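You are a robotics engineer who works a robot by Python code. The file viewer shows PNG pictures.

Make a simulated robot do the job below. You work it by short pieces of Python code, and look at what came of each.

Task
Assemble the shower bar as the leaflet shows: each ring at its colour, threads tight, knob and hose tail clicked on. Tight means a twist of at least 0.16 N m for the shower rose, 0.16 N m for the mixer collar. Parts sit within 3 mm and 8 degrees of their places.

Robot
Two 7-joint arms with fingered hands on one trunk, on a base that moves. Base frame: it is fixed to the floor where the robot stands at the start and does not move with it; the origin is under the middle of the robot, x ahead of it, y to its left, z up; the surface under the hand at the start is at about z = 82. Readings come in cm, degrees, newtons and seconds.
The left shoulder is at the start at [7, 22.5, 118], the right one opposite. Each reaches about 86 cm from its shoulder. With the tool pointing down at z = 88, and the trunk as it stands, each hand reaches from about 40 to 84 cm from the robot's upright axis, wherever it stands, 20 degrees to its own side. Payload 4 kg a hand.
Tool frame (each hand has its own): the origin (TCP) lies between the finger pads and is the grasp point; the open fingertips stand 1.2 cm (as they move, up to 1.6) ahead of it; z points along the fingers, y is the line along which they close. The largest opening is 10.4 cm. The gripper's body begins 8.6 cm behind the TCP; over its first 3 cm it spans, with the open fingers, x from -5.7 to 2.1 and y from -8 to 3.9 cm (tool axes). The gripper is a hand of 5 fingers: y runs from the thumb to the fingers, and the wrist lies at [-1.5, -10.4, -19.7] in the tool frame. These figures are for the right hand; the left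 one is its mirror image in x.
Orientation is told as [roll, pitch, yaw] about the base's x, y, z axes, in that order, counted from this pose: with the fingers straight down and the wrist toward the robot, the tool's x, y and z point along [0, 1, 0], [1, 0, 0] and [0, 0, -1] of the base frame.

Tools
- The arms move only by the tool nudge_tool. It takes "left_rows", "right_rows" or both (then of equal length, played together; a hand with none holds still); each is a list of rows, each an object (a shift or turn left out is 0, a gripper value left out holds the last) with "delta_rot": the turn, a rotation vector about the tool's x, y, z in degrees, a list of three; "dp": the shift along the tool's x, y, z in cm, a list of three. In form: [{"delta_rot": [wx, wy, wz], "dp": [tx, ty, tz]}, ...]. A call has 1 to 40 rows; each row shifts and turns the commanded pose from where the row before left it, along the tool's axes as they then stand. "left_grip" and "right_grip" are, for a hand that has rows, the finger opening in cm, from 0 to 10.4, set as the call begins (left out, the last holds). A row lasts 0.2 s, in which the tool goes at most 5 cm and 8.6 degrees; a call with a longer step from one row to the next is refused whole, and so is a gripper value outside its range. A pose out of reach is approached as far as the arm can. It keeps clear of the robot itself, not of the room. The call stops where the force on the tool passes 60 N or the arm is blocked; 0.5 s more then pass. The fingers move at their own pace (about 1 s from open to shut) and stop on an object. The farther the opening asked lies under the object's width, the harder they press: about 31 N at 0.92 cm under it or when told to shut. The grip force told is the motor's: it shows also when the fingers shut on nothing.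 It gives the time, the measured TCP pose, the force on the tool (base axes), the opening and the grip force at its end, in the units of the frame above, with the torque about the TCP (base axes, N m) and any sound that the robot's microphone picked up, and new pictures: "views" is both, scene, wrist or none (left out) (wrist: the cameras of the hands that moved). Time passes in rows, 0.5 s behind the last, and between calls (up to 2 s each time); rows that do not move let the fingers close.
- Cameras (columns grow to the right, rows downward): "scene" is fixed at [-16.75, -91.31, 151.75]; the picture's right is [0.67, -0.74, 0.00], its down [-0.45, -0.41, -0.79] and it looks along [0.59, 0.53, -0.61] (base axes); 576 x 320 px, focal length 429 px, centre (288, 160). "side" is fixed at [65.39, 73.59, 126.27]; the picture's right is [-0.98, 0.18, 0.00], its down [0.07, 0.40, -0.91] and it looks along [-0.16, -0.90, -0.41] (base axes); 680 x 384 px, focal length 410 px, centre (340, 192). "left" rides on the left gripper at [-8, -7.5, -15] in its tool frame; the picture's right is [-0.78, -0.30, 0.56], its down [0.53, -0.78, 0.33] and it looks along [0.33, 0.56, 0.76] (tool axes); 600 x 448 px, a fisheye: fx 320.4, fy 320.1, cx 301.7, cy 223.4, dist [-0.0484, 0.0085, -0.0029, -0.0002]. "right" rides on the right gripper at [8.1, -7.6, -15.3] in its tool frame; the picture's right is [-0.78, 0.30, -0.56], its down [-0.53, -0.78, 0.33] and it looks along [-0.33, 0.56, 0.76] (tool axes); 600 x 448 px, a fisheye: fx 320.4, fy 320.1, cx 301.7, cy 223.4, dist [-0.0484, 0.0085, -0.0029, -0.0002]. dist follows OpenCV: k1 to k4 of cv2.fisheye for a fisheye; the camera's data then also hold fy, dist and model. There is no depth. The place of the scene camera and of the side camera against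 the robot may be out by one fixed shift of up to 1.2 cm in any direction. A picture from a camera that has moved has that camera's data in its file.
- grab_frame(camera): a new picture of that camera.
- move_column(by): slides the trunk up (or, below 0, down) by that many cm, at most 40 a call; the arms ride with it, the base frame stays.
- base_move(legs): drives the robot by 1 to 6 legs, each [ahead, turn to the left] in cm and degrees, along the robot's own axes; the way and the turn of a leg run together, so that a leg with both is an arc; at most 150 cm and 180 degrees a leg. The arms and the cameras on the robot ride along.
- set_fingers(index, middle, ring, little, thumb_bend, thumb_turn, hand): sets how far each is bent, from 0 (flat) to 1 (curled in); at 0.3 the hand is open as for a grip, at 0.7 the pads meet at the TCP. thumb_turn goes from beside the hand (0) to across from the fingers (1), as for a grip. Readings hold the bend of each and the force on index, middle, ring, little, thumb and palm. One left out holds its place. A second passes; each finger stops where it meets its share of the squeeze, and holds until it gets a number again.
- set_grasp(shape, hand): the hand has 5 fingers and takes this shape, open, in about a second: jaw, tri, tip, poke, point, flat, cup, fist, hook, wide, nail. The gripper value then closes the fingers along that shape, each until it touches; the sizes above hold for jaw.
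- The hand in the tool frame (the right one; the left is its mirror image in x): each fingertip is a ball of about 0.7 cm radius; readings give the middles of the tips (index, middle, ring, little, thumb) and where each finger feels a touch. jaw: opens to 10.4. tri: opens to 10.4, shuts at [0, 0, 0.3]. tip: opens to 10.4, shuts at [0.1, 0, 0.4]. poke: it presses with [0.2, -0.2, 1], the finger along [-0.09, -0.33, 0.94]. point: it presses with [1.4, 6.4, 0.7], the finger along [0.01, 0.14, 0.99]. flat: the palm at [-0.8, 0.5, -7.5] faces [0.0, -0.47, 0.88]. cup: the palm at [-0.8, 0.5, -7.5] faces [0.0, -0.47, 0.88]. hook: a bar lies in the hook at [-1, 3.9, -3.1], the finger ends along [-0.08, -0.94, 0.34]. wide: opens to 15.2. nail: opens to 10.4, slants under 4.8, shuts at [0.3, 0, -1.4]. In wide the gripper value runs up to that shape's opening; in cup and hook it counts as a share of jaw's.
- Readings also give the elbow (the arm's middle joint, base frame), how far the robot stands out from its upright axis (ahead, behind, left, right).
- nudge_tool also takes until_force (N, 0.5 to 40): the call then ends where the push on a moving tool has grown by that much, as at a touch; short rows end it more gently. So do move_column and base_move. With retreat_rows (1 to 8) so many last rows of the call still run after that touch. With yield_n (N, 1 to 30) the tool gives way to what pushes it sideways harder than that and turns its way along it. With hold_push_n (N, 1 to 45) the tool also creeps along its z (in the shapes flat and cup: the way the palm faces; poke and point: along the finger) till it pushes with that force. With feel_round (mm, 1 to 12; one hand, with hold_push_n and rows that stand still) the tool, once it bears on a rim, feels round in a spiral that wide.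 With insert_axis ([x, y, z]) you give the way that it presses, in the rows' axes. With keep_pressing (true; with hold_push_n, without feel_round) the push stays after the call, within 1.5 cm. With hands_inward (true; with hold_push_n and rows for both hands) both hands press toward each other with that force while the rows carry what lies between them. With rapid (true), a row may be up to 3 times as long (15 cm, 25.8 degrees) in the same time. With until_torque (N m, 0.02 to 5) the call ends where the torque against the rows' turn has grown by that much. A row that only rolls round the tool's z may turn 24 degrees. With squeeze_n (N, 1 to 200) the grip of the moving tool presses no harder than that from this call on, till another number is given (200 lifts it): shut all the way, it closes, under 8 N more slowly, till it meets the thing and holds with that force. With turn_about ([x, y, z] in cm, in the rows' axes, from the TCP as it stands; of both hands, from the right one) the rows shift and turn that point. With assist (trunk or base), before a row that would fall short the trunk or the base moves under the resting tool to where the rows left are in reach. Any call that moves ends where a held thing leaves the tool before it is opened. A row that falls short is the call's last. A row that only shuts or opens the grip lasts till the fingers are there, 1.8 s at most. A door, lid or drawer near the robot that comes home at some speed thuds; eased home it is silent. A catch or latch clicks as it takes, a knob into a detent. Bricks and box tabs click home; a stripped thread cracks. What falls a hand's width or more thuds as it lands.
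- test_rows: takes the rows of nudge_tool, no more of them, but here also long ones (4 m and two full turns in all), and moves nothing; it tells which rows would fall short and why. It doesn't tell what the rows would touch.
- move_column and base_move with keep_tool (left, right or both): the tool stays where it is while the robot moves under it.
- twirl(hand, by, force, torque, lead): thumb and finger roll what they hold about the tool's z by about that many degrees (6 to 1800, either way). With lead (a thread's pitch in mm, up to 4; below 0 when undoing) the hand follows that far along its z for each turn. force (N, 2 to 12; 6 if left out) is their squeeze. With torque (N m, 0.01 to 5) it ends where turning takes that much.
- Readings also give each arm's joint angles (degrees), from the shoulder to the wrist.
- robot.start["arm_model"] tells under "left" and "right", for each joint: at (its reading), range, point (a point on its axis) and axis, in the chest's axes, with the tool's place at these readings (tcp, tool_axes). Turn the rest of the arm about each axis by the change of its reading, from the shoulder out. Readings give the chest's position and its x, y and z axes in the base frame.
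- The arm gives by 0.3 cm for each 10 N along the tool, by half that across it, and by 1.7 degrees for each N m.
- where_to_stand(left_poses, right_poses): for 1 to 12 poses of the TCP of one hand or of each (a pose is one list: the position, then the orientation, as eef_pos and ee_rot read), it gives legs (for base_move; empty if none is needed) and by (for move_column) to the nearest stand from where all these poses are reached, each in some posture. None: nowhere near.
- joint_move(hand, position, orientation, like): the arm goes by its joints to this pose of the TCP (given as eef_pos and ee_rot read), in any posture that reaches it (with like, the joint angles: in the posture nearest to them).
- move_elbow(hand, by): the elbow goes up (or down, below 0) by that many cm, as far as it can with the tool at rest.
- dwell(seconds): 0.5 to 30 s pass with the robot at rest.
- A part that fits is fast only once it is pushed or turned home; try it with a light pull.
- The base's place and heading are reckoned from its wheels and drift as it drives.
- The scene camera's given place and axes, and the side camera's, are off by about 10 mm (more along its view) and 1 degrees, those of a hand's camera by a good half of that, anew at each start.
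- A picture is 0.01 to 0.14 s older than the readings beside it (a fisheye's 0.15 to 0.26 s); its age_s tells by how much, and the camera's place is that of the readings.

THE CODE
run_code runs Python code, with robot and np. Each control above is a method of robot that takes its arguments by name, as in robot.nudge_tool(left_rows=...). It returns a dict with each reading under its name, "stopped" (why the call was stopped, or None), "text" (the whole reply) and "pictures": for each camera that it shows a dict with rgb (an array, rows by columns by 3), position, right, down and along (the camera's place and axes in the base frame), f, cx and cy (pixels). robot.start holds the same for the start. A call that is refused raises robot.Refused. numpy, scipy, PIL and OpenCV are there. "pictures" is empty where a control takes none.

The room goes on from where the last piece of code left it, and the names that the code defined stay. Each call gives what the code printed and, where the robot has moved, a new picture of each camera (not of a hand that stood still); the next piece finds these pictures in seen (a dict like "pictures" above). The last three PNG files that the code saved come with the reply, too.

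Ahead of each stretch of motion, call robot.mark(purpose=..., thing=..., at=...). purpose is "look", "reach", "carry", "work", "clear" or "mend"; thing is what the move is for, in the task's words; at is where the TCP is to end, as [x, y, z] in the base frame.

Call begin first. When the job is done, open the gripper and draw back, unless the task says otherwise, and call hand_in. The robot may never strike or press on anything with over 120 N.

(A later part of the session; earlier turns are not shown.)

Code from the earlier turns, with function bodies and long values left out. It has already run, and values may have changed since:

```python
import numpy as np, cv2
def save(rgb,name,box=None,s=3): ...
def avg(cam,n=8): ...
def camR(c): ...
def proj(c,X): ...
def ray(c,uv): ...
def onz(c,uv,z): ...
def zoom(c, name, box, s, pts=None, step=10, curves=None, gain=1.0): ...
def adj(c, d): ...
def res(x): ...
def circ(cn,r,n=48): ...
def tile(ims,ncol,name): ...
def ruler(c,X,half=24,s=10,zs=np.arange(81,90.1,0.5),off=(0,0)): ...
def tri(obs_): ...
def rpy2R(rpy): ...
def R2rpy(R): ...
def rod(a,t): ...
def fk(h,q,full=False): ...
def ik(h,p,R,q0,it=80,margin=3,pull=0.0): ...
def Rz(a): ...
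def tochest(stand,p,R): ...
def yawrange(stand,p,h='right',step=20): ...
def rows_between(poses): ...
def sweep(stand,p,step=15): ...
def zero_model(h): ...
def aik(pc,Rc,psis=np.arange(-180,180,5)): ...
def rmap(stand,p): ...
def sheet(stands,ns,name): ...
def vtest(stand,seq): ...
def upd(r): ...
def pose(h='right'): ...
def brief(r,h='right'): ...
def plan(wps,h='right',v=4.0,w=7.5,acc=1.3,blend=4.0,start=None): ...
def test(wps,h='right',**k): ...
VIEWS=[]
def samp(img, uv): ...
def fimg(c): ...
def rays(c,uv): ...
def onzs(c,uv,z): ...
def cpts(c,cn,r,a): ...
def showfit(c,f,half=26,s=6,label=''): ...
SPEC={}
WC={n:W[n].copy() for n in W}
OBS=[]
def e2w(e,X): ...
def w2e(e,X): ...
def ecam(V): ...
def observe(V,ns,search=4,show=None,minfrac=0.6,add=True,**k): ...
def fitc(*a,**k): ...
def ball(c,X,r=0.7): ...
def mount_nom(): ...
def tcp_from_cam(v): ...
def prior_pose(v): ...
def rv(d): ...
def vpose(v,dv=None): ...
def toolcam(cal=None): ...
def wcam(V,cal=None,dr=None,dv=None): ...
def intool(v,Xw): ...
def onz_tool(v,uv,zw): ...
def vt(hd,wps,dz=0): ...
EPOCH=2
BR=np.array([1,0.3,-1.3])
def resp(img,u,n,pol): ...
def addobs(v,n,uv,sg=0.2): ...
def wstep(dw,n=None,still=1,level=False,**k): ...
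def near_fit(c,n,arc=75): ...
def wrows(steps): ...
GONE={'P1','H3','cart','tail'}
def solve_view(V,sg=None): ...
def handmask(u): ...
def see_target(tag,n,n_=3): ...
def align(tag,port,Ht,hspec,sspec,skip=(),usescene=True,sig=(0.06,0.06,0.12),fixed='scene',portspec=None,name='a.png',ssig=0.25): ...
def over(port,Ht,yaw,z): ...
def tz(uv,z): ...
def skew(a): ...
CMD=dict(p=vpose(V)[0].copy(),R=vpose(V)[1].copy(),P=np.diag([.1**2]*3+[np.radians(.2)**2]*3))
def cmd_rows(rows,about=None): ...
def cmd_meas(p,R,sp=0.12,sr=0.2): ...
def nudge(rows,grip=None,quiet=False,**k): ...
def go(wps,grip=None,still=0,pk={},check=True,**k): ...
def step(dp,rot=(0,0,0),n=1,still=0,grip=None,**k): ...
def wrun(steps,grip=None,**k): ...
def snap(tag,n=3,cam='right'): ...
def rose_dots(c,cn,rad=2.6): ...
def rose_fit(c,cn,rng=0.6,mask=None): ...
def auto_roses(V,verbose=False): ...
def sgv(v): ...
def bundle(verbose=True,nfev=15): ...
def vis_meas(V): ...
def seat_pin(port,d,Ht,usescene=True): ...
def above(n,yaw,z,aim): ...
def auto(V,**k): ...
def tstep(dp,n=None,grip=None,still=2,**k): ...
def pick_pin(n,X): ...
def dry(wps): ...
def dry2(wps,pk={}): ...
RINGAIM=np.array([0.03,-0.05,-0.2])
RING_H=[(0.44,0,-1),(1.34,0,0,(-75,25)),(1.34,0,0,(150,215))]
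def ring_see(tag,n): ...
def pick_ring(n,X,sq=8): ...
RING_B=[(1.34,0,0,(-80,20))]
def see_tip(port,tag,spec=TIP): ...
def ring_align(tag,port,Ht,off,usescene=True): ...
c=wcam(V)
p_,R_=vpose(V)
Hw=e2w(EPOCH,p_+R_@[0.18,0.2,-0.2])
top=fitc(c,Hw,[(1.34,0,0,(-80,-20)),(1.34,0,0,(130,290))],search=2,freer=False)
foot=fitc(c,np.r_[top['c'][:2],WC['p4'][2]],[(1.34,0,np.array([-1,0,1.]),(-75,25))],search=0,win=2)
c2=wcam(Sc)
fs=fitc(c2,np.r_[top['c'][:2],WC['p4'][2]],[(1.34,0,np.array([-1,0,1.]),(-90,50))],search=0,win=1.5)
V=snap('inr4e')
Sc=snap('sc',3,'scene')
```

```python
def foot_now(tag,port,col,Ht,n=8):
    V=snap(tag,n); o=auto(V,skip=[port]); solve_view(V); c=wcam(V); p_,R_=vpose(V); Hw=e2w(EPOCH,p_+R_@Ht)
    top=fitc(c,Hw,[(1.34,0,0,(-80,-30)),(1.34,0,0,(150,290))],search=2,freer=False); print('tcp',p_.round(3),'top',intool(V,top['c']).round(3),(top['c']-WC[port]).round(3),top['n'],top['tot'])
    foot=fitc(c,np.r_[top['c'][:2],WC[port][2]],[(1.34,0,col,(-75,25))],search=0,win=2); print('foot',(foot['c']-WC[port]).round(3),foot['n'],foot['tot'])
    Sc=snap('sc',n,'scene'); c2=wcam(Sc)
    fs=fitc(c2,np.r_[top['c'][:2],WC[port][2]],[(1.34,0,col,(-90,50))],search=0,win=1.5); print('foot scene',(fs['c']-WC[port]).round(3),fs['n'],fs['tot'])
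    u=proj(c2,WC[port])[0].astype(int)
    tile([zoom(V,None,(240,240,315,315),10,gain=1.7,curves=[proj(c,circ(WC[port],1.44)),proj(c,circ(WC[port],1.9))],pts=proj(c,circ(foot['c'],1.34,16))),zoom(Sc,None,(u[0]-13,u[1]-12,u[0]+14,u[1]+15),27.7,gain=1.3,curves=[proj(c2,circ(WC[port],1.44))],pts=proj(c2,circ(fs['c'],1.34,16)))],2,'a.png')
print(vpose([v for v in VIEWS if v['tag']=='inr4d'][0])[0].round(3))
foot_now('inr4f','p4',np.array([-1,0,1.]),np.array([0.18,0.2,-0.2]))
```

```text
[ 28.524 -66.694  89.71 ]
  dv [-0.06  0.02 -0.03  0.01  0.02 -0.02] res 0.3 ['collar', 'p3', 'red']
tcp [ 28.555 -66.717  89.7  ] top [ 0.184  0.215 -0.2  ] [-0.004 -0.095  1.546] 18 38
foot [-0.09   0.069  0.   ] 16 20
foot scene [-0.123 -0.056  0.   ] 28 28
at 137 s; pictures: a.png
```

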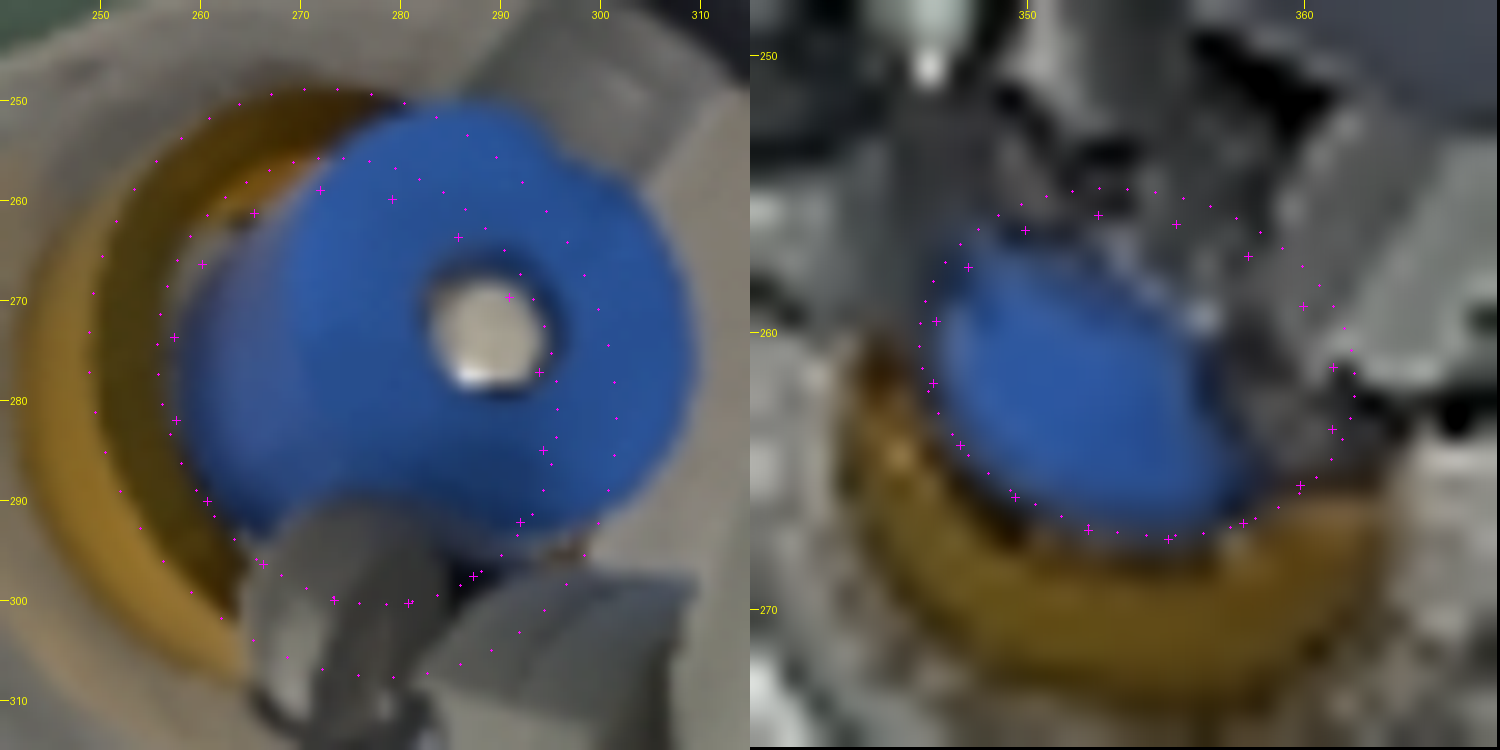

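```python
r=wrun([[0.02,0,0.18],[0.08,0,0],[0,0,0],[0,0,0]])
foot_now('inr4g','p4',np.array([-1,0,1.]),np.array([0.18,0.2,-0.2]),n=5)
```

```text
t 137.5 stop None pos [28.85, -66.61, 89.72] rot [-0.1, 0.0, -57.9] F [0.2, 0.1, -1.1] T [0.01, -0.03, 0.02] gap 2.28 grip 8.2 ff [6.8, 0.1, 0.1, 0.0, 6.8, 0.1]
   | left_mean force: [0.58, 0.28, -0.33]
   | right_mean force: [0.17, -0.17, -0.1]
   | right_touch: [[0.2, 1.36, 0.45], -, -, -, [0.09, -1.23, 0.31]]
   | right joints allow a turn about the tool's z of: [160.0, -360.0]
   cmd [ 28.75 -66.72  89.83] [ -0.  -0. -58.] reading-cmd [ 0.11  0.12 -0.2  -0.02  0.06  0.09]
  dv [-0.08 -0.01 -0.02  0.01  0.02 -0.04] res 0.4 ['collar', 'p3', 'red']
tcp [ 28.694 -66.68   89.762] top [ 0.207  0.182 -0.2  ] [ 0.137 -0.019  1.608] 25 38
foot [0.079 0.084 0.   ] 20 20
foot scene [-0.025  0.003  0.   ] 28 28
at 138 s; pictures: scene, side, a.png
```

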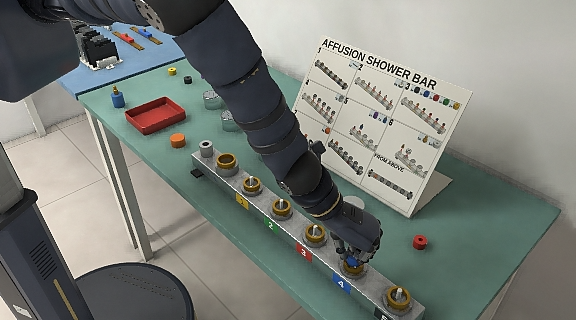

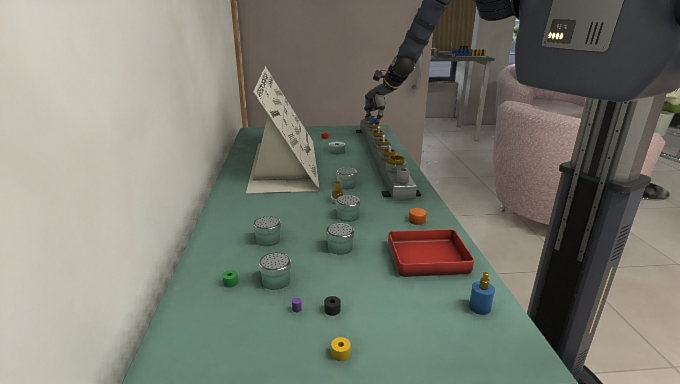

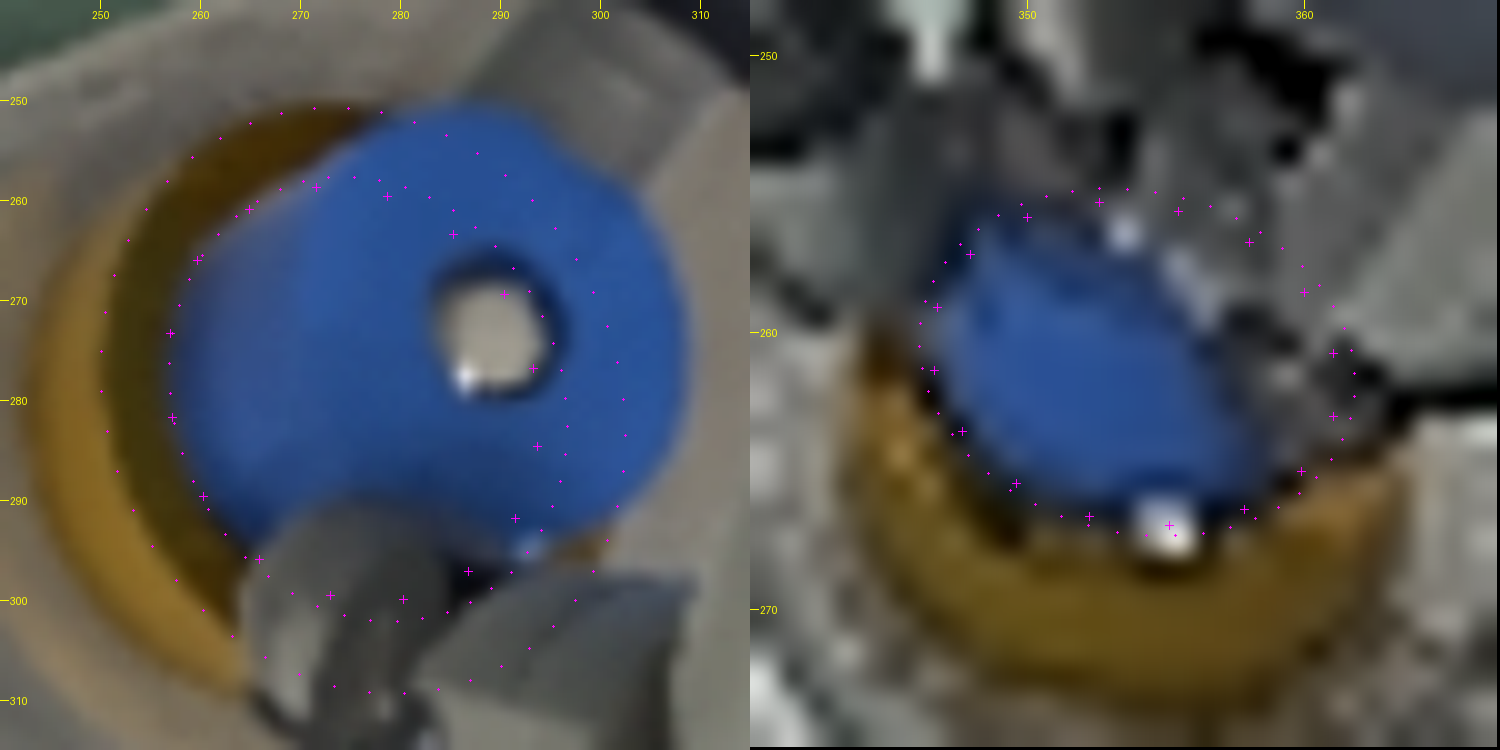

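```python
r=wrun([[-0.02,-0.02,-0.08]]+[[0,0,-0.08]]*6,until_force=3.0)
V=snap('inr4h'); Sc=snap('sc',3,'scene')
tile([zoom(V,None,(225,225,335,335),6,gain=1.5),zoom(Sc,None,(333,238,373,278),16.5)],2,'a.png')
```

```text
t 139.1 stop None pos [28.79, -66.68, 89.39] rot [-0.1, -0.1, -57.9] F [1.2, -1.4, 1.7] T [-0.06, -0.01, -0.02] gap 2.31 grip 8.1 ff [9.3, 0.0, 0.0, 0.0, 6.4, 0.0]
   | right_touch: [[0.04, 1.56, 0.58], -, -, -, [-0.12, -1.16, 0.29]]
   | right joints allow a turn about the tool's z of: [160.0, -140.0]
   cmd [ 28.74 -66.74  89.31] [ -0.  -0. -58.] reading-cmd [ 0.06  0.06  0.12 -0.11  0.    0.09]
at 139 s; pictures: scene, right, side, a.png
```

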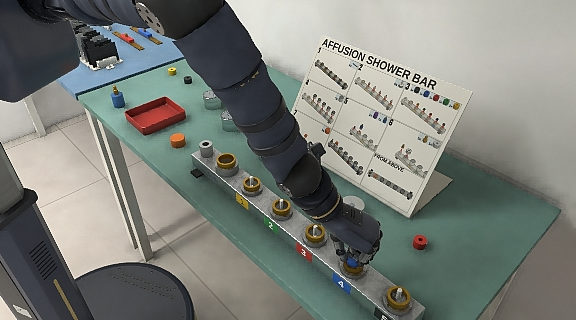

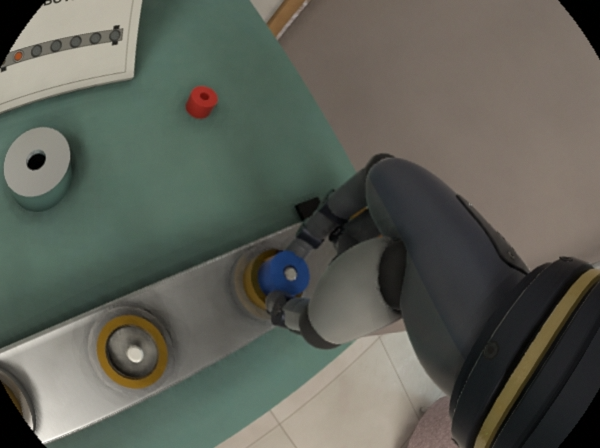

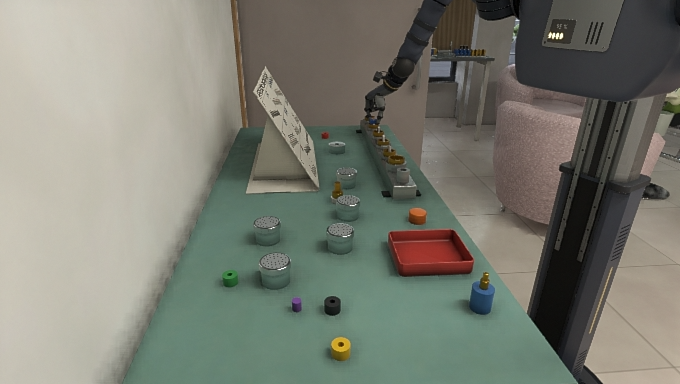

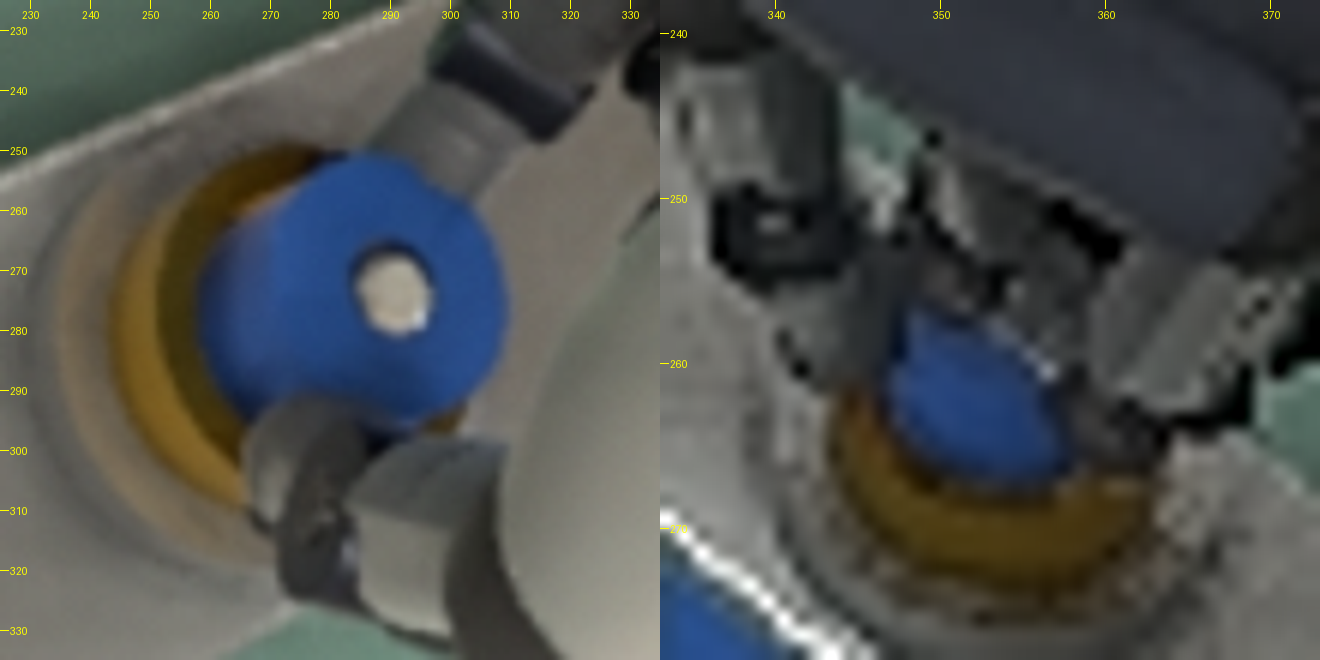

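```python
robot.mark(purpose='clear',thing='blue ring, in port 4',at=[28.7,-66.7,95])
r=wrun([[0,0,0.1],[0,0,0.15],[0,0,0.3]],grip=3.8,quiet=True)
T=above('black',35,86.6,RINGAIM); p=CMD['p']
robot.mark(purpose='reach',thing='black ring',at=[float(T[0]),float(T[1]),83.7])
r=go([(p+[0,0,5.5],None),([44,-28,95.5],-12),([T[0],T[1]-2,94.5],35),([T[0],T[1],91],35),(T,35)],pk=dict(blend=5,v=4.6,w=8.2),still=2)
V=snap('hovblack'); o=auto(V,extra=['black']); solve_view(V); X=intool(V,onz(wcam(V),o['black']['uv'],WC['black'][2])); print(X); e=vis_meas(V)
Sc=snap('sc',6,'scene'); zoom(Sc,'b.png',(295,210,375,290),10)
if np.abs((X-RINGAIM)[:2]).max()<0.4: V,Ht=pick_ring('black',X)
```

```text
t 146.1 stop None pos [58.2, 21.34, 86.65] rot [0.0, 0.0, 34.7] F [-0.6, -0.4, 1.0] T [-0.01, -0.01, -0.01] gap 3.77 grip 0.1 ff [0.0, 0.1, 0.1, 0.0, 0.0, 0.0]
   | left_mean force: [0.21, -0.17, -0.7]
   | right_mean force: [0.46, 0.13, -0.31]
   | right joints allow a turn about the tool's z of: [80.0, -80.0]
   cmd [58.12 21.48 86.62] [ 0. -0. 35.] reading-cmd [ 0.12 -0.16  0.05 -0.   -0.   -0.3 ]
  dv [ 0.02 -0.08 -0.02 -0.   -0.   -0.02] res 0.4 ['black', 'yellow']
[ 0.22991963 -0.04464212  2.7223208 ]
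t 147.4 stop None pos [58.04, 21.54, 83.75] rot [0.0, 0.0, 34.7] F [0.4, 0.0, -0.9] T [-0.02, 0.0, -0.02] gap 3.77 grip 0.0 ff [0.0, 0.0, 0.1, 0.0, 0.1, 0.0]
   | left_mean force: [-0.31, 0.18, 0.19]
   | right_mean force: [0.0, 0.56, -0.28]
   | right joints allow a turn about the tool's z of: [70.0, -30.0]
   cmd [58.04 21.62 83.71] [ 0.  -0.  34.9] reading-cmd [ 0.   -0.09  0.05 -0.01  0.   -0.26]
  dv [ 0.01 -0.01 -0.04 -0.01  0.    0.  ] res 0.3 ['yellow', 'black']
   black in tool [-0.044 -0.037 -0.205] r [0.461 1.347 1.318] 98 105 [292.27 277.4 ]
t 148.9 stop None pos [58.03, 21.53, 83.75] rot [0.0, 0.0, 34.7] F [-0.3, 0.1, 0.7] T [0.01, 0.0, 0.01] gap 2.02 grip 8.0 ff [7.5, 0.0, 0.0, 0.1, 7.4, 0.0]
   | left_mean force: [0.16, 0.24, -0.04]
   | right_mean force: [-0.08, 0.21, 0.21]
   | right_touch: [[0.08, 1.18, 0.28], -, -, -, [-0.05, -1.38, 0.32]]
   | right joints allow a turn about the tool's z of: [70.0, -30.0]
[[0.07, 1.6, 0.35], [-0.89, -0.43, -5.31], [-2.56, -0.74, -6.07], [-3.65, -0.8, -6.69], [-0.03, -1.92, 0.34]]
  held [-0.074 -0.139 -0.205] [292.15 279.12]
at 149 s; pictures: scene, right, side, b.png, a.png
```

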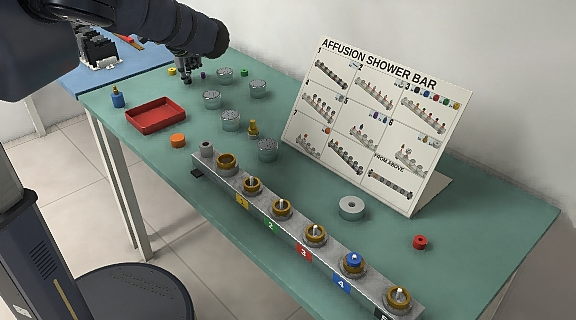

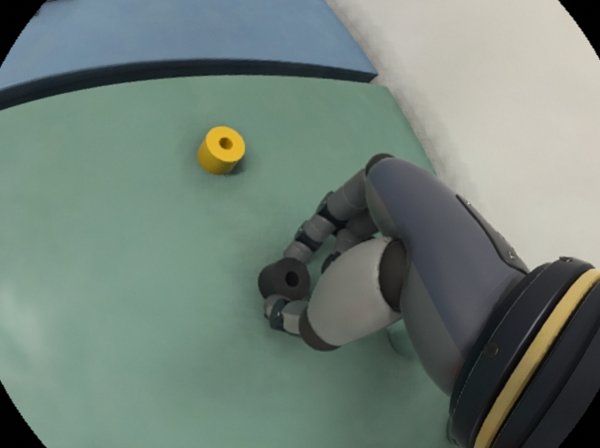

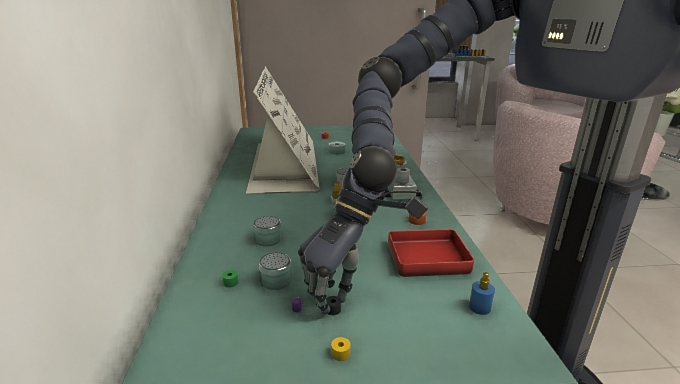

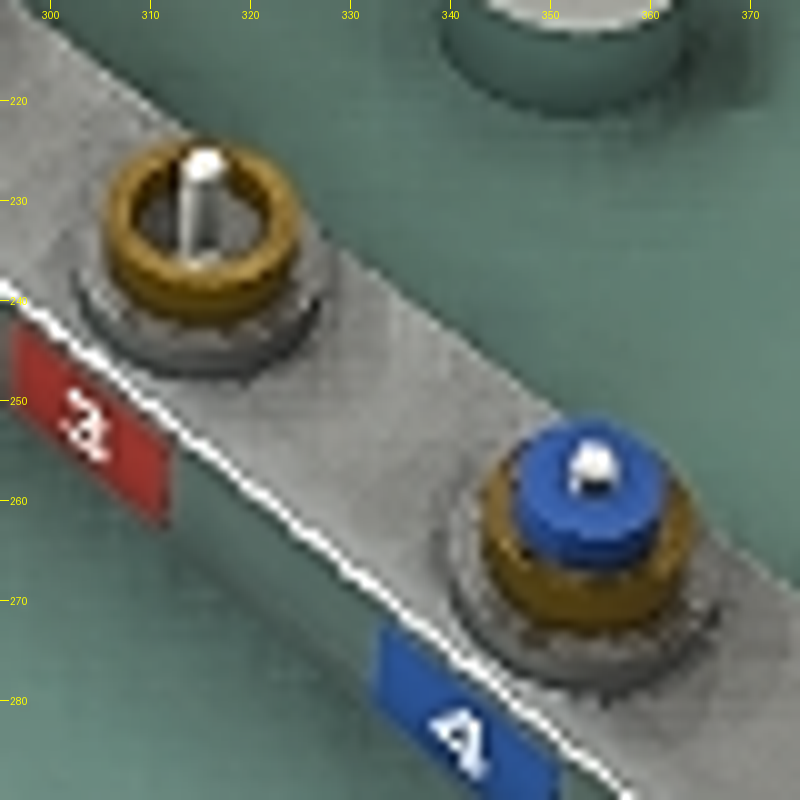

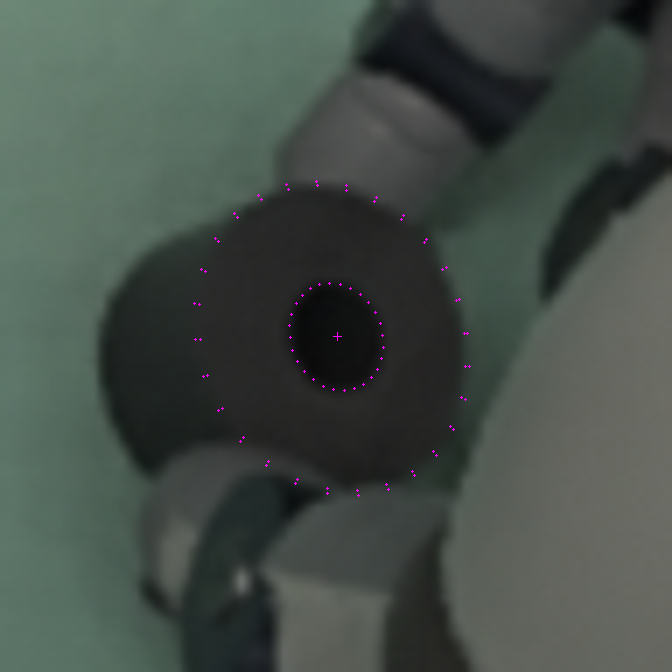

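```python
fb=fitc(wcam(V),e2w(EPOCH,vpose(V)[0]+vpose(V)[1]@(Ht+[0,0,1.78])),RING_B,search=2); print('foot-top at grasp',(intool(V,fb['c'])-Ht).round(3),fb['n'],fb['tot'])
T=over('p5',Ht,-65,95.4)
robot.mark(purpose='carry',thing='black ring to port 5 (black)',at=[float(T[0]),float(T[1]),89.4])
p=CMD['p']
r=go([(p+[0,0,10],None),([44,-28,95.5],-15),([T[0]+2,T[1]+7,97],-61),([T[0],T[1],97],-65),(T,-65)],pk=dict(blend=5,v=4.7,w=8.2),still=2)
print(r['right_joint angles'],r['right_elbow'])
SPEC['p4']=[(1.90,0,BR,(-80,80)),(1.90,0,BR,(100,260))]; SPEC.pop('p4')
V,ft,fp=see_tip('p5','hovr5')
c=wcam(V); fr=fitc(c,WC['p4']+[0,0,0.8],[(1.34,0,0)],search=3,freer=True); print('blue top',(fr['c']-WC['p4']).round(3),fr['r'])
f4=fitc(c,WC['p4'],[(1.90,0,BR)],search=3,freer=True); print('p4 outer',(f4['c']-WC['p4']).round(3),f4['r'],f4['n'],f4['tot']); showfit(c,f4,40,8).save('a.png')
```

```text
foot-top at grasp [0.02  0.009 1.78 ] 20 20
t 155.1 stop None pos [27.98, -76.86, 95.21] rot [-0.1, 0.1, -64.9] F [0.7, 0.6, -0.2] T [0.0, 0.0, -0.01] gap 2.01 grip 7.9 ff [7.0, 0.0, 0.0, 0.0, 6.9, 0.0]
   | left_mean force: [-0.24, 0.02, -0.09]
   | right_mean force: [-0.29, 0.42, -0.48]
   | right_touch: [[0.16, 1.23, 0.43], -, -, -, [-0.04, -1.29, 0.3]]
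   | right joints allow a turn about the tool's z of: [20.0, -70.0]
   cmd [ 28.03 -76.75  95.36] [  0.   0. -65.] reading-cmd [-0.05 -0.12 -0.19  0.05  0.13  0.1 ]
[47.2, 119.2, -124.4, 78.0, 16.4, -2.2, 137.6] [14.39, -50.29, 139.03]
  dv [-0.05  0.    0.06  0.   -0.03 -0.02] res 0.7 ['red', 'p5']
  tip-port [1.00e-03 7.20e-02 1.48e+00] [0.375] 44 44 port fit [ 0.028 -0.002  0.   ] 41 42
blue top [-0.161 -0.02   0.8  ] [1.36679197]
p4 outer [-0.024 -0.011  0.   ] [1.90713713] 72 72
at 155 s; pictures: scene, right, side, b.png, a.png
```

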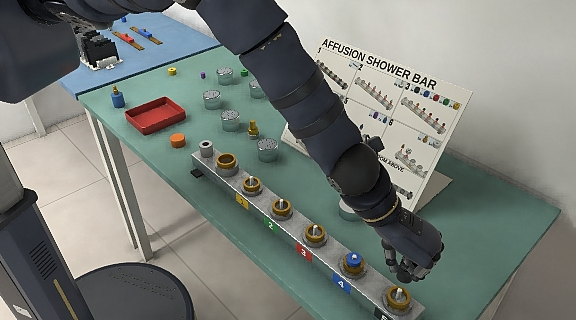

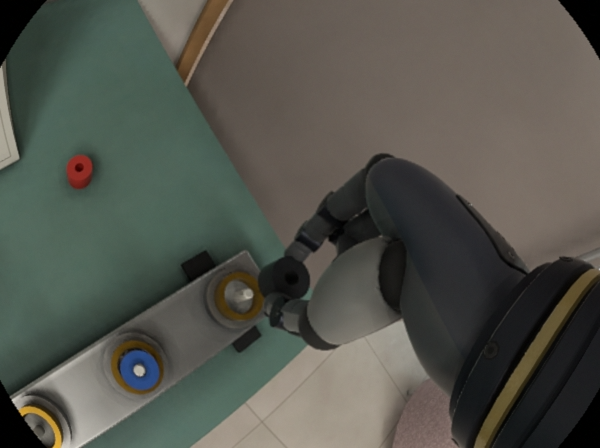

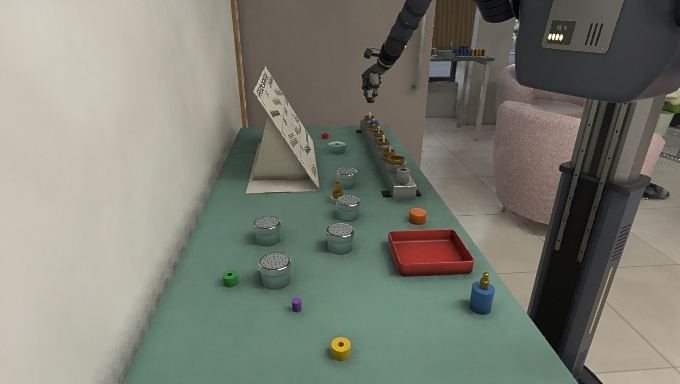

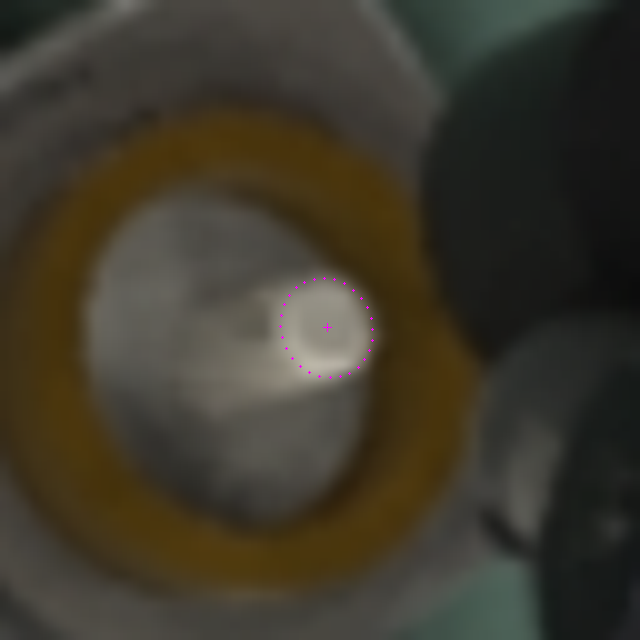

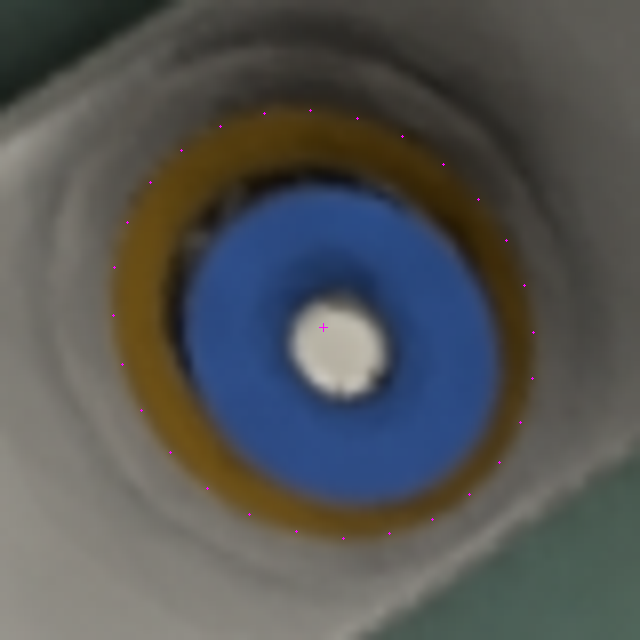

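```python
PORT_OUT=[(1.90,0,BR,(80,280)),(1.90,0,BR,(-80,-79))]
def auto(V,extra=(),skip=(),search=5):
    c=wcam(V); fimg(V); out={}
    for n in WC:
        if n in GONE or n in skip or n not in SPEC: continue
        u=proj(c,WC[n])[0]
        if not(18<u[0]<582 and 15<u[1]<433 and np.hypot(u[0]-300,u[1]-224)<325): continue
        if np.linalg.norm(WC[n]-c['position'])>48: continue
        if handmask(u[None])[0]==False and n not in extra: continue
        f=fitc(c,WC[n],SPEC[n],search=search,freer=True,mask=handmask)
        if f is None: continue
        full=sum(72 if len(s_)<4 else (s_[3][1]-s_[3][0])/5 for s_ in SPEC[n])
        if f['n']>=(0.5 if n in extra else 0.78)*full and np.abs(f['r']-[s_[0] for s_ in SPEC[n]]).max()<0.07:
            addobs(V,n,f['uv'],0.2 if f['n']>0.78*full and full>50 else 0.3); out[n]=f
        elif n in extra: print('  rejected',n,f['n'],full,f['r'])
    out.update(auto_roses(V)); return out
PORT_OUT=[(1.90,0,BR,(75,285))]
SPEC['p4']=PORT_OUT
o=auto(V,skip=['p5']); print({n:(f['c']-WC[n]).round(2) for n,f in o.items()}); solve_view(V)
def ring_down1(V,port,Ht,OFF):
    p_,R_=vpose(V); f=fitc(wcam(V),e2w(EPOCH,p_+R_@Ht),RING_H,search=4,freer=True); Ht=intool(V,f['c']); d=WC[port]+OFF+[0,0,1.48+1.78]-f['c']; print('  held',Ht.round(3),'to go',d.round(3))
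    h=d[2]+0.3
    r=wrun([[d[0]*0.7,d[1]*0.7,h*0.3],[d[0]*0.3,d[1]*0.3,h*0.3],[0,0,h*0.25],[0,0,h*0.15],[0,0,0],[0,0,0]],quiet=True)
    return ring_align('prer'+port,port,Ht,OFF,usescene=False)
OFF=ft['c']-0.5*(fp['c']+WC['p5']); OFF[2]=0; OFF*=0.6
d,Ht,V=ring_down1(V,'p5',Ht,OFF)
```

```text
{'p4': array([-0.04, -0.01,  0.  ]), 'red': array([-0.01,  0.  ,  0.  ])}
  dv [-0.03  0.01  0.04 -0.   -0.01 -0.04] res 1.0 ['p5', 'p4', 'red']
  held [-0.026 -0.07  -0.205] to go [ 0.005  0.142 -3.939]
  dv [ 0.02  0.03  0.02  0.   -0.02 -0.  ] res 0.2 ['p4', 'red']
  held(hand) [-0.009 -0.061 -0.205] [0.453 1.342 1.303] 76 105  port-held [-0.012 -0.131 -3.577]
  => port-held [-0.011 -0.129 -3.574] held in tool [-0.012 -0.06  -0.202] maxres 0.4
  foot-top [-0.016  0.007] 19 20 TIP - FOOT [ 0.011 -0.093 -0.314]
at 156 s; pictures: scene, right, side, a.png
```

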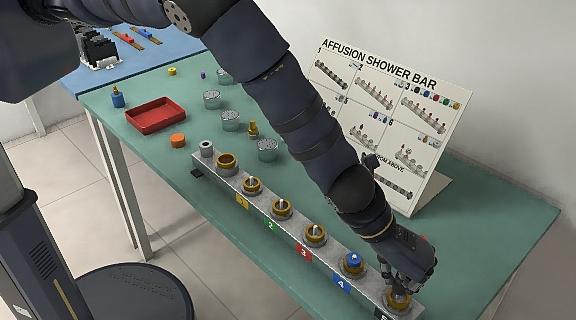

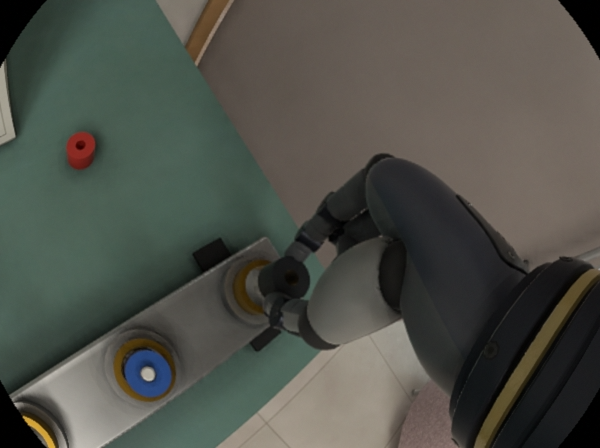

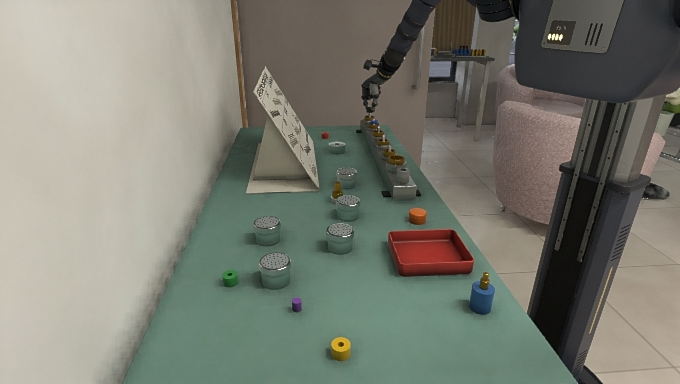

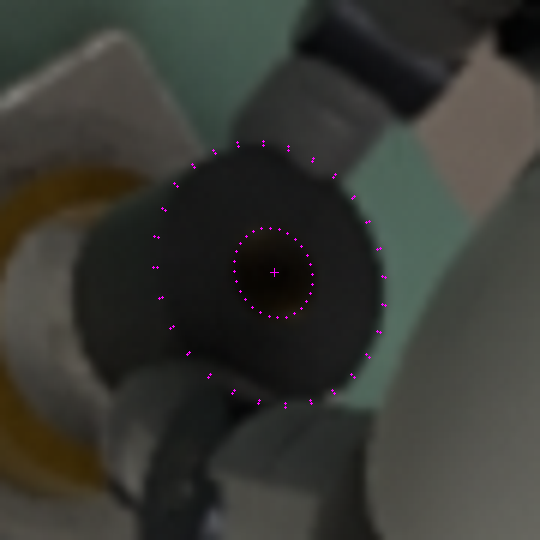

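```python
RING_H2=[(1.34,0,0,(-80,-30)),(1.34,0,0,(150,290))]
def ring_rim(tag,port,Ht):
    V=snap(tag,5); o=auto(V,skip=[port]); c=wcam(V)
    solve_view(V); c=wcam(V); p_,R_=vpose(V); Hw=e2w(EPOCH,p_+R_@Ht)
    top=fitc(c,Hw,RING_H2,search=1.5); foot=fitc(c,Hw-[0,0,1.78],RING_B,search=1.5)
    dt,df=WC[port]-top['c'],WC[port]-foot['c']
    print('  port-top',dt.round(3),top['n'],top['tot'],'port-foot',df.round(3),foot['n'],foot['tot'],'top in tool',intool(V,top['c']).round(3))
    zoom(V,'a.png',(240,240,315,315),9,gain=1.8,curves=[proj(c,circ(WC[port],1.44)),proj(c,circ(WC[port],1.9))],pts=proj(c,circ(foot['c'],1.34,16)))
    return np.r_[(0.35*dt+0.65*df)[:2],df[2]]
def ring_down2(port,d,Ht,OFF):
    for i in range(2):
        if np.hypot(*d[:2])<0.045: break
        r=wrun([[d[0]*0.9,d[1]*0.9,min(0,d[2]+0.22)],[0,0,0],[0,0,0]],quiet=True)
        d,Ht,V=ring_align('prer%d'%i+port,port,Ht,OFF,usescene=False)
    h=-d[2]+1.48-0.25
    r=wrun([[d[0]*0.8,d[1]*0.8,-0.1]]+[[0,0,-0.1]]*4+[[0,0,-(h-0.5)/4]]*4+[[0,0,0]]*2,until_force=2.4)
    if r['stopped']: return None,Ht
    return ring_rim('rim'+port,port,Ht),Ht
d,Ht=ring_down2('p5',d,Ht,OFF); print(d)
```

```text
dv [ 0.01  0.04 -0.03 -0.    0.02 -0.  ] res 0.2 ['p4', 'red']
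  held(hand) [-0.024 -0.07  -0.202] [0.444 1.351 1.304] 85 105  port-held [-1.000e-03 -1.450e-01 -3.477e+00]
  => port-held [-2.000e-03 -1.460e-01 -3.478e+00] held in tool [-0.023 -0.07  -0.203] maxres 0.5
  foot-top [ 0.01  -0.003] 19 20 TIP - FOOT [-0.001 -0.1   -0.218]
  dv [-0.05  0.03 -0.02  0.    0.02  0.01] res 0.2 ['p4', 'red']
  held(hand) [-0.027 -0.069 -0.203] [0.437 1.36  1.3  ] 86 105  port-held [ 0.016  0.047 -3.417]
  => port-held [ 0.015  0.045 -3.419] held in tool [-0.026 -0.07  -0.205] maxres 0.7
  foot-top [ 0.014 -0.007] 19 20 TIP - FOOT [ 0.013  0.094 -0.159]
t 160.3 stop None pos [27.91, -76.73, 90.29] rot [-0.1, 0.2, -64.9] F [0.2, -0.5, -0.2] T [-0.03, -0.02, 0.02] gap 1.99 grip 8.0 ff [7.2, 0.0, 0.1, 0.1, 7.4, 0.0]
   | left_mean force: [-0.11, 0.23, 0.09]
   | right_mean force: [0.44, -0.24, -0.2]
   | right_touch: [[0.06, 1.25, 0.39], -, -, -, [-0.11, -1.26, 0.28]]
   | right joints allow a turn about the tool's z of: [20.0, -70.0]
   cmd [ 28.01 -76.7   90.23] [ -0.   0. -65.] reading-cmd [-0.11 -0.03  0.07  0.11  0.15  0.11]
  dv [-0.06  0.02  0.03 -0.   -0.01 -0.03] res 0.5 ['p4', 'red']
  port-top [ 0.107  0.014 -2.111] 32 38 port-foot [ 0.091  0.061 -0.331] 18 20 top in tool [-0.068 -0.093 -0.205]
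[ 0.09652714  0.04424787 -0.33109494]
at 160 s; pictures: scene, right, side, a.png
```

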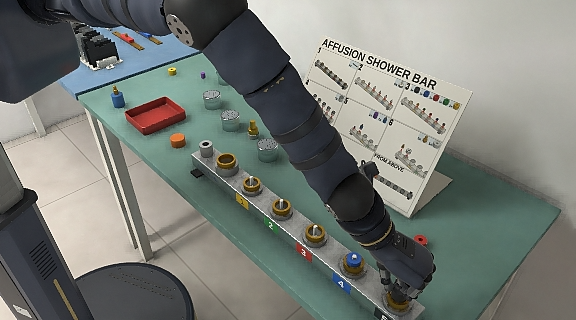

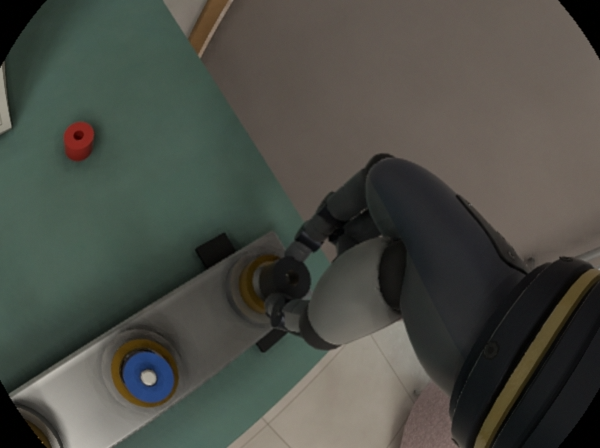

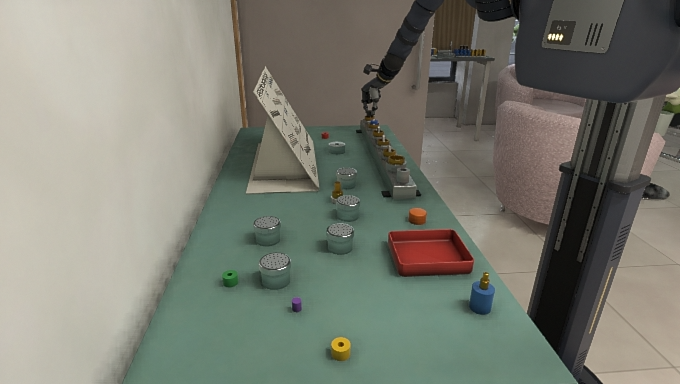

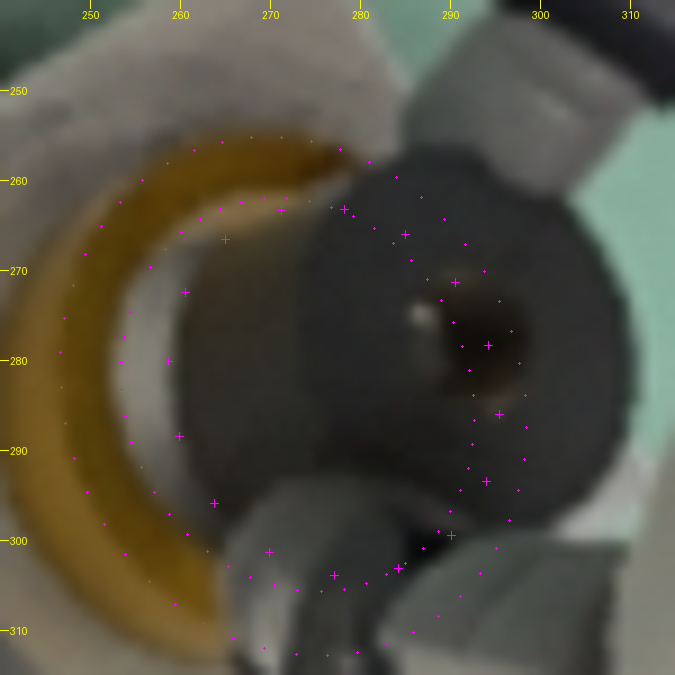

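```python
def ring_down3(port,d,Ht):
    h=-d[2]+0.38; n=int(np.ceil(h/0.09))
    r=wrun([[d[0]*0.9,d[1]*0.9,-h/n]]+[[0,0,-h/n]]*(n-1)+[[0,0,0]]*2,until_force=2.6)
    return ring_rim('in'+port,port,Ht),r
d,r=ring_down3('p5',d,Ht); print(d)
```

```text
t 162.5 stop None pos [28.11, -76.64, 89.55] rot [-0.1, 0.1, -64.9] F [0.8, 0.6, 0.1] T [0.03, 0.01, 0.02] gap 2.0 grip 8.5 ff [7.3, 0.1, 0.0, 0.0, 7.1, 0.1]
   | left_mean force: [-0.09, -0.14, 0.21]
   | right_mean force: [-0.16, 0.08, -0.06]
   | right_touch: [[0.11, 1.15, 0.37], -, -, -, [-0.05, -1.32, 0.28]]
   | right joints allow a turn about the tool's z of: [20.0, -60.0]
   cmd [ 28.1  -76.66  89.52] [ -0.   0. -65.] reading-cmd [0.01 0.02 0.03 0.02 0.1  0.11]
  dv [-0.01  0.04  0.01  0.   -0.01  0.01] res 0.2 ['p4', 'red']
  port-top [-0.083 -0.092 -1.367] 28 38 port-foot [-0.013  0.132  0.413] 18 20 top in tool [-0.023 -0.081 -0.205]
[-0.03746793  0.05334889  0.41315337]
at 163 s; pictures: scene, right, side, a.png
```

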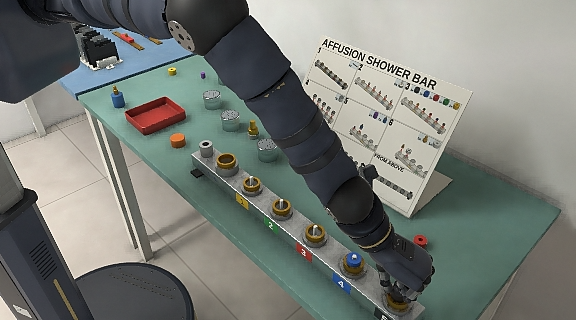

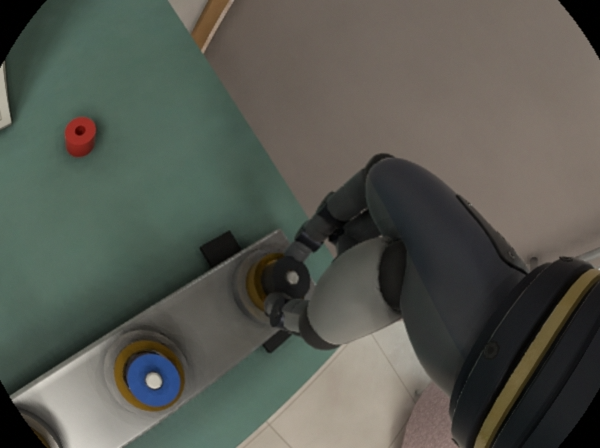

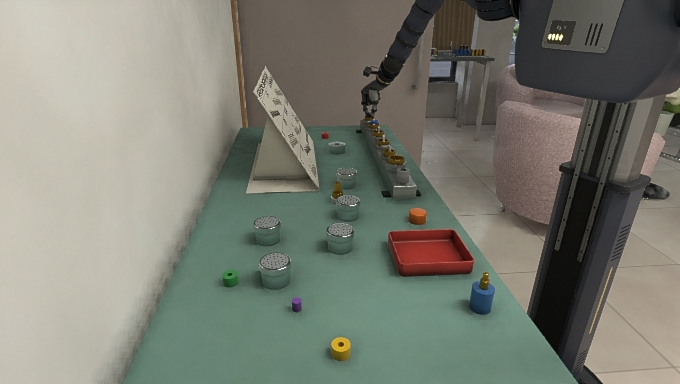

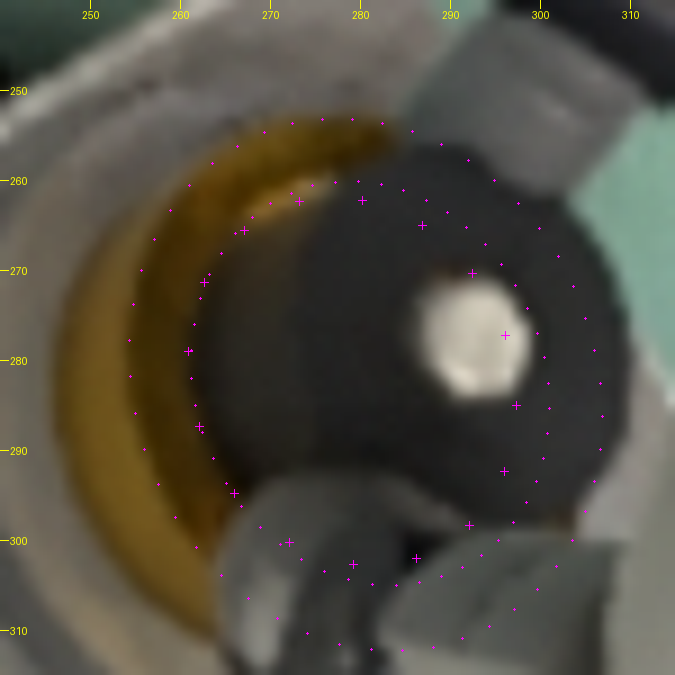

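```python
robot.mark(purpose='clear',thing='black ring, in port 5',at=[28.1,-76.7,93])
r=wrun([[0,0,0.05],[0,0,0.15],[0,0,0.3]],grip=3.8,quiet=True)
T=above('red',-62,86.6,RINGAIM); p=CMD['p']
robot.mark(purpose='reach',thing='red ring',at=[float(T[0]),float(T[1]),83.7])
r=go([(p+[0,0,3.5],None),([T[0],T[1],93.5],-62),(T,-62)],pk=dict(blend=3.5),still=2)
V=snap('hovred'); o=auto(V,extra=['red']); solve_view(V); X=intool(V,onz(wcam(V),o['red']['uv'],WC['red'][2])); print(X); e=vis_meas(V)
Sc=snap('sc',6,'scene'); zoom(Sc,'b.png',(335,240,420,320),10)
if np.abs((X-RINGAIM)[:2]).max()<0.4: V,Ht=pick_ring('red',X)
```

```text
t 167.1 stop None pos [45.97, -72.1, 86.61] rot [0.0, -0.1, -62.2] F [-0.7, -0.5, 0.2] T [0.0, 0.01, -0.07] gap 3.65 grip 0.0 ff [0.1, 0.0, 0.0, 0.1, 0.0, 0.0]
   | left_mean force: [0.15, 0.32, -0.12]
   | right_mean force: [0.29, -0.01, -0.05]
   | right joints allow a turn about the tool's z of: [70.0, 0.0]
   cmd [ 45.82 -72.15  86.6 ] [  0.  -0. -62.] reading-cmd [ 0.17  0.05  0.01 -0.09 -0.05 -0.2 ]
  dv [ 0.01  0.03 -0.01  0.   -0.   -0.  ] res 0.1 ['red']
[-0.05985788 -0.04334171  2.70777997]
t 168.4 stop None pos [45.74, -72.16, 83.6] rot [0.0, 0.0, -62.1] F [0.1, 0.0, -0.6] T [0.0, -0.03, -0.04] gap 3.65 grip 0.0 ff [0.1, 0.0, 0.1, 0.0, 0.0, 0.0]
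   | left_mean force: [0.18, 0.09, -0.53]
   | right_mean force: [-0.01, -0.38, 0.31]
   | right joints allow a turn about the tool's z of: [70.0, -50.0]
   cmd [ 45.75 -72.19  83.69] [  0.  -0. -62.] reading-cmd [-0.01  0.04 -0.1   0.01  0.01 -0.1 ]
  dv [-0.16 -0.01  0.02  0.   -0.    0.  ] res 0.2 ['red']
   red in tool [ 0.224  0.028 -0.278] r [0.452 1.345 1.339] 104 105 [289.63 274.08]
t 169.1 stop None pos [45.68, -72.25, 83.79] rot [0.0, -0.1, -62.2] F [0.5, 0.4, -1.2] T [0.01, -0.01, 0.02] gap 3.65 grip 0.0 ff [0.0, 0.0, 0.0, 0.0, 0.0, 0.0]
   | left_mean force: [0.08, -0.36, -0.2]
   | right_mean force: [-0.2, -0.16, -0.12]
   | right joints allow a turn about the tool's z of: [60.0, -50.0]
   cmd [ 45.89 -72.18  83.74] [ -0.  -0. -62.] reading-cmd [-0.23 -0.07  0.05 -0.09 -0.04 -0.19]
  dv [ 0.01  0.05 -0.03 -0.    0.   -0.  ] res 0.2 ['red']
   red in tool [-0.01  -0.062 -0.138] r [0.455 1.344 1.345] 99 105 [291.08 277.72]
t 170.6 stop None pos [45.66, -72.25, 83.78] rot [0.0, -0.1, -62.1] F [0.2, -0.4, -0.7] T [-0.04, -0.02, 0.01] gap 2.11 grip 7.8 ff [7.1, 0.1, 0.1, 0.0, 7.1, 0.1]
   | left_mean force: [-0.01, -0.05, 0.05]
   | right_mean force: [-0.24, -0.07, -0.06]
   | right_touch: [[0.09, 1.18, 0.39], -, -, -, [0.08, -1.36, 0.28]]
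   | right joints allow a turn about the tool's z of: [60.0, -50.0]
[[0.1, 1.63, 0.43], [-0.83, -0.41, -5.24], [-2.49, -0.74, -5.93], [-3.57, -0.8, -6.6], [-0.02, -1.9, 0.3]]
  held [-0.014 -0.045 -0.138] [291.23 277.52]
at 171 s; pictures: scene, right, side, b.png, a.png
```

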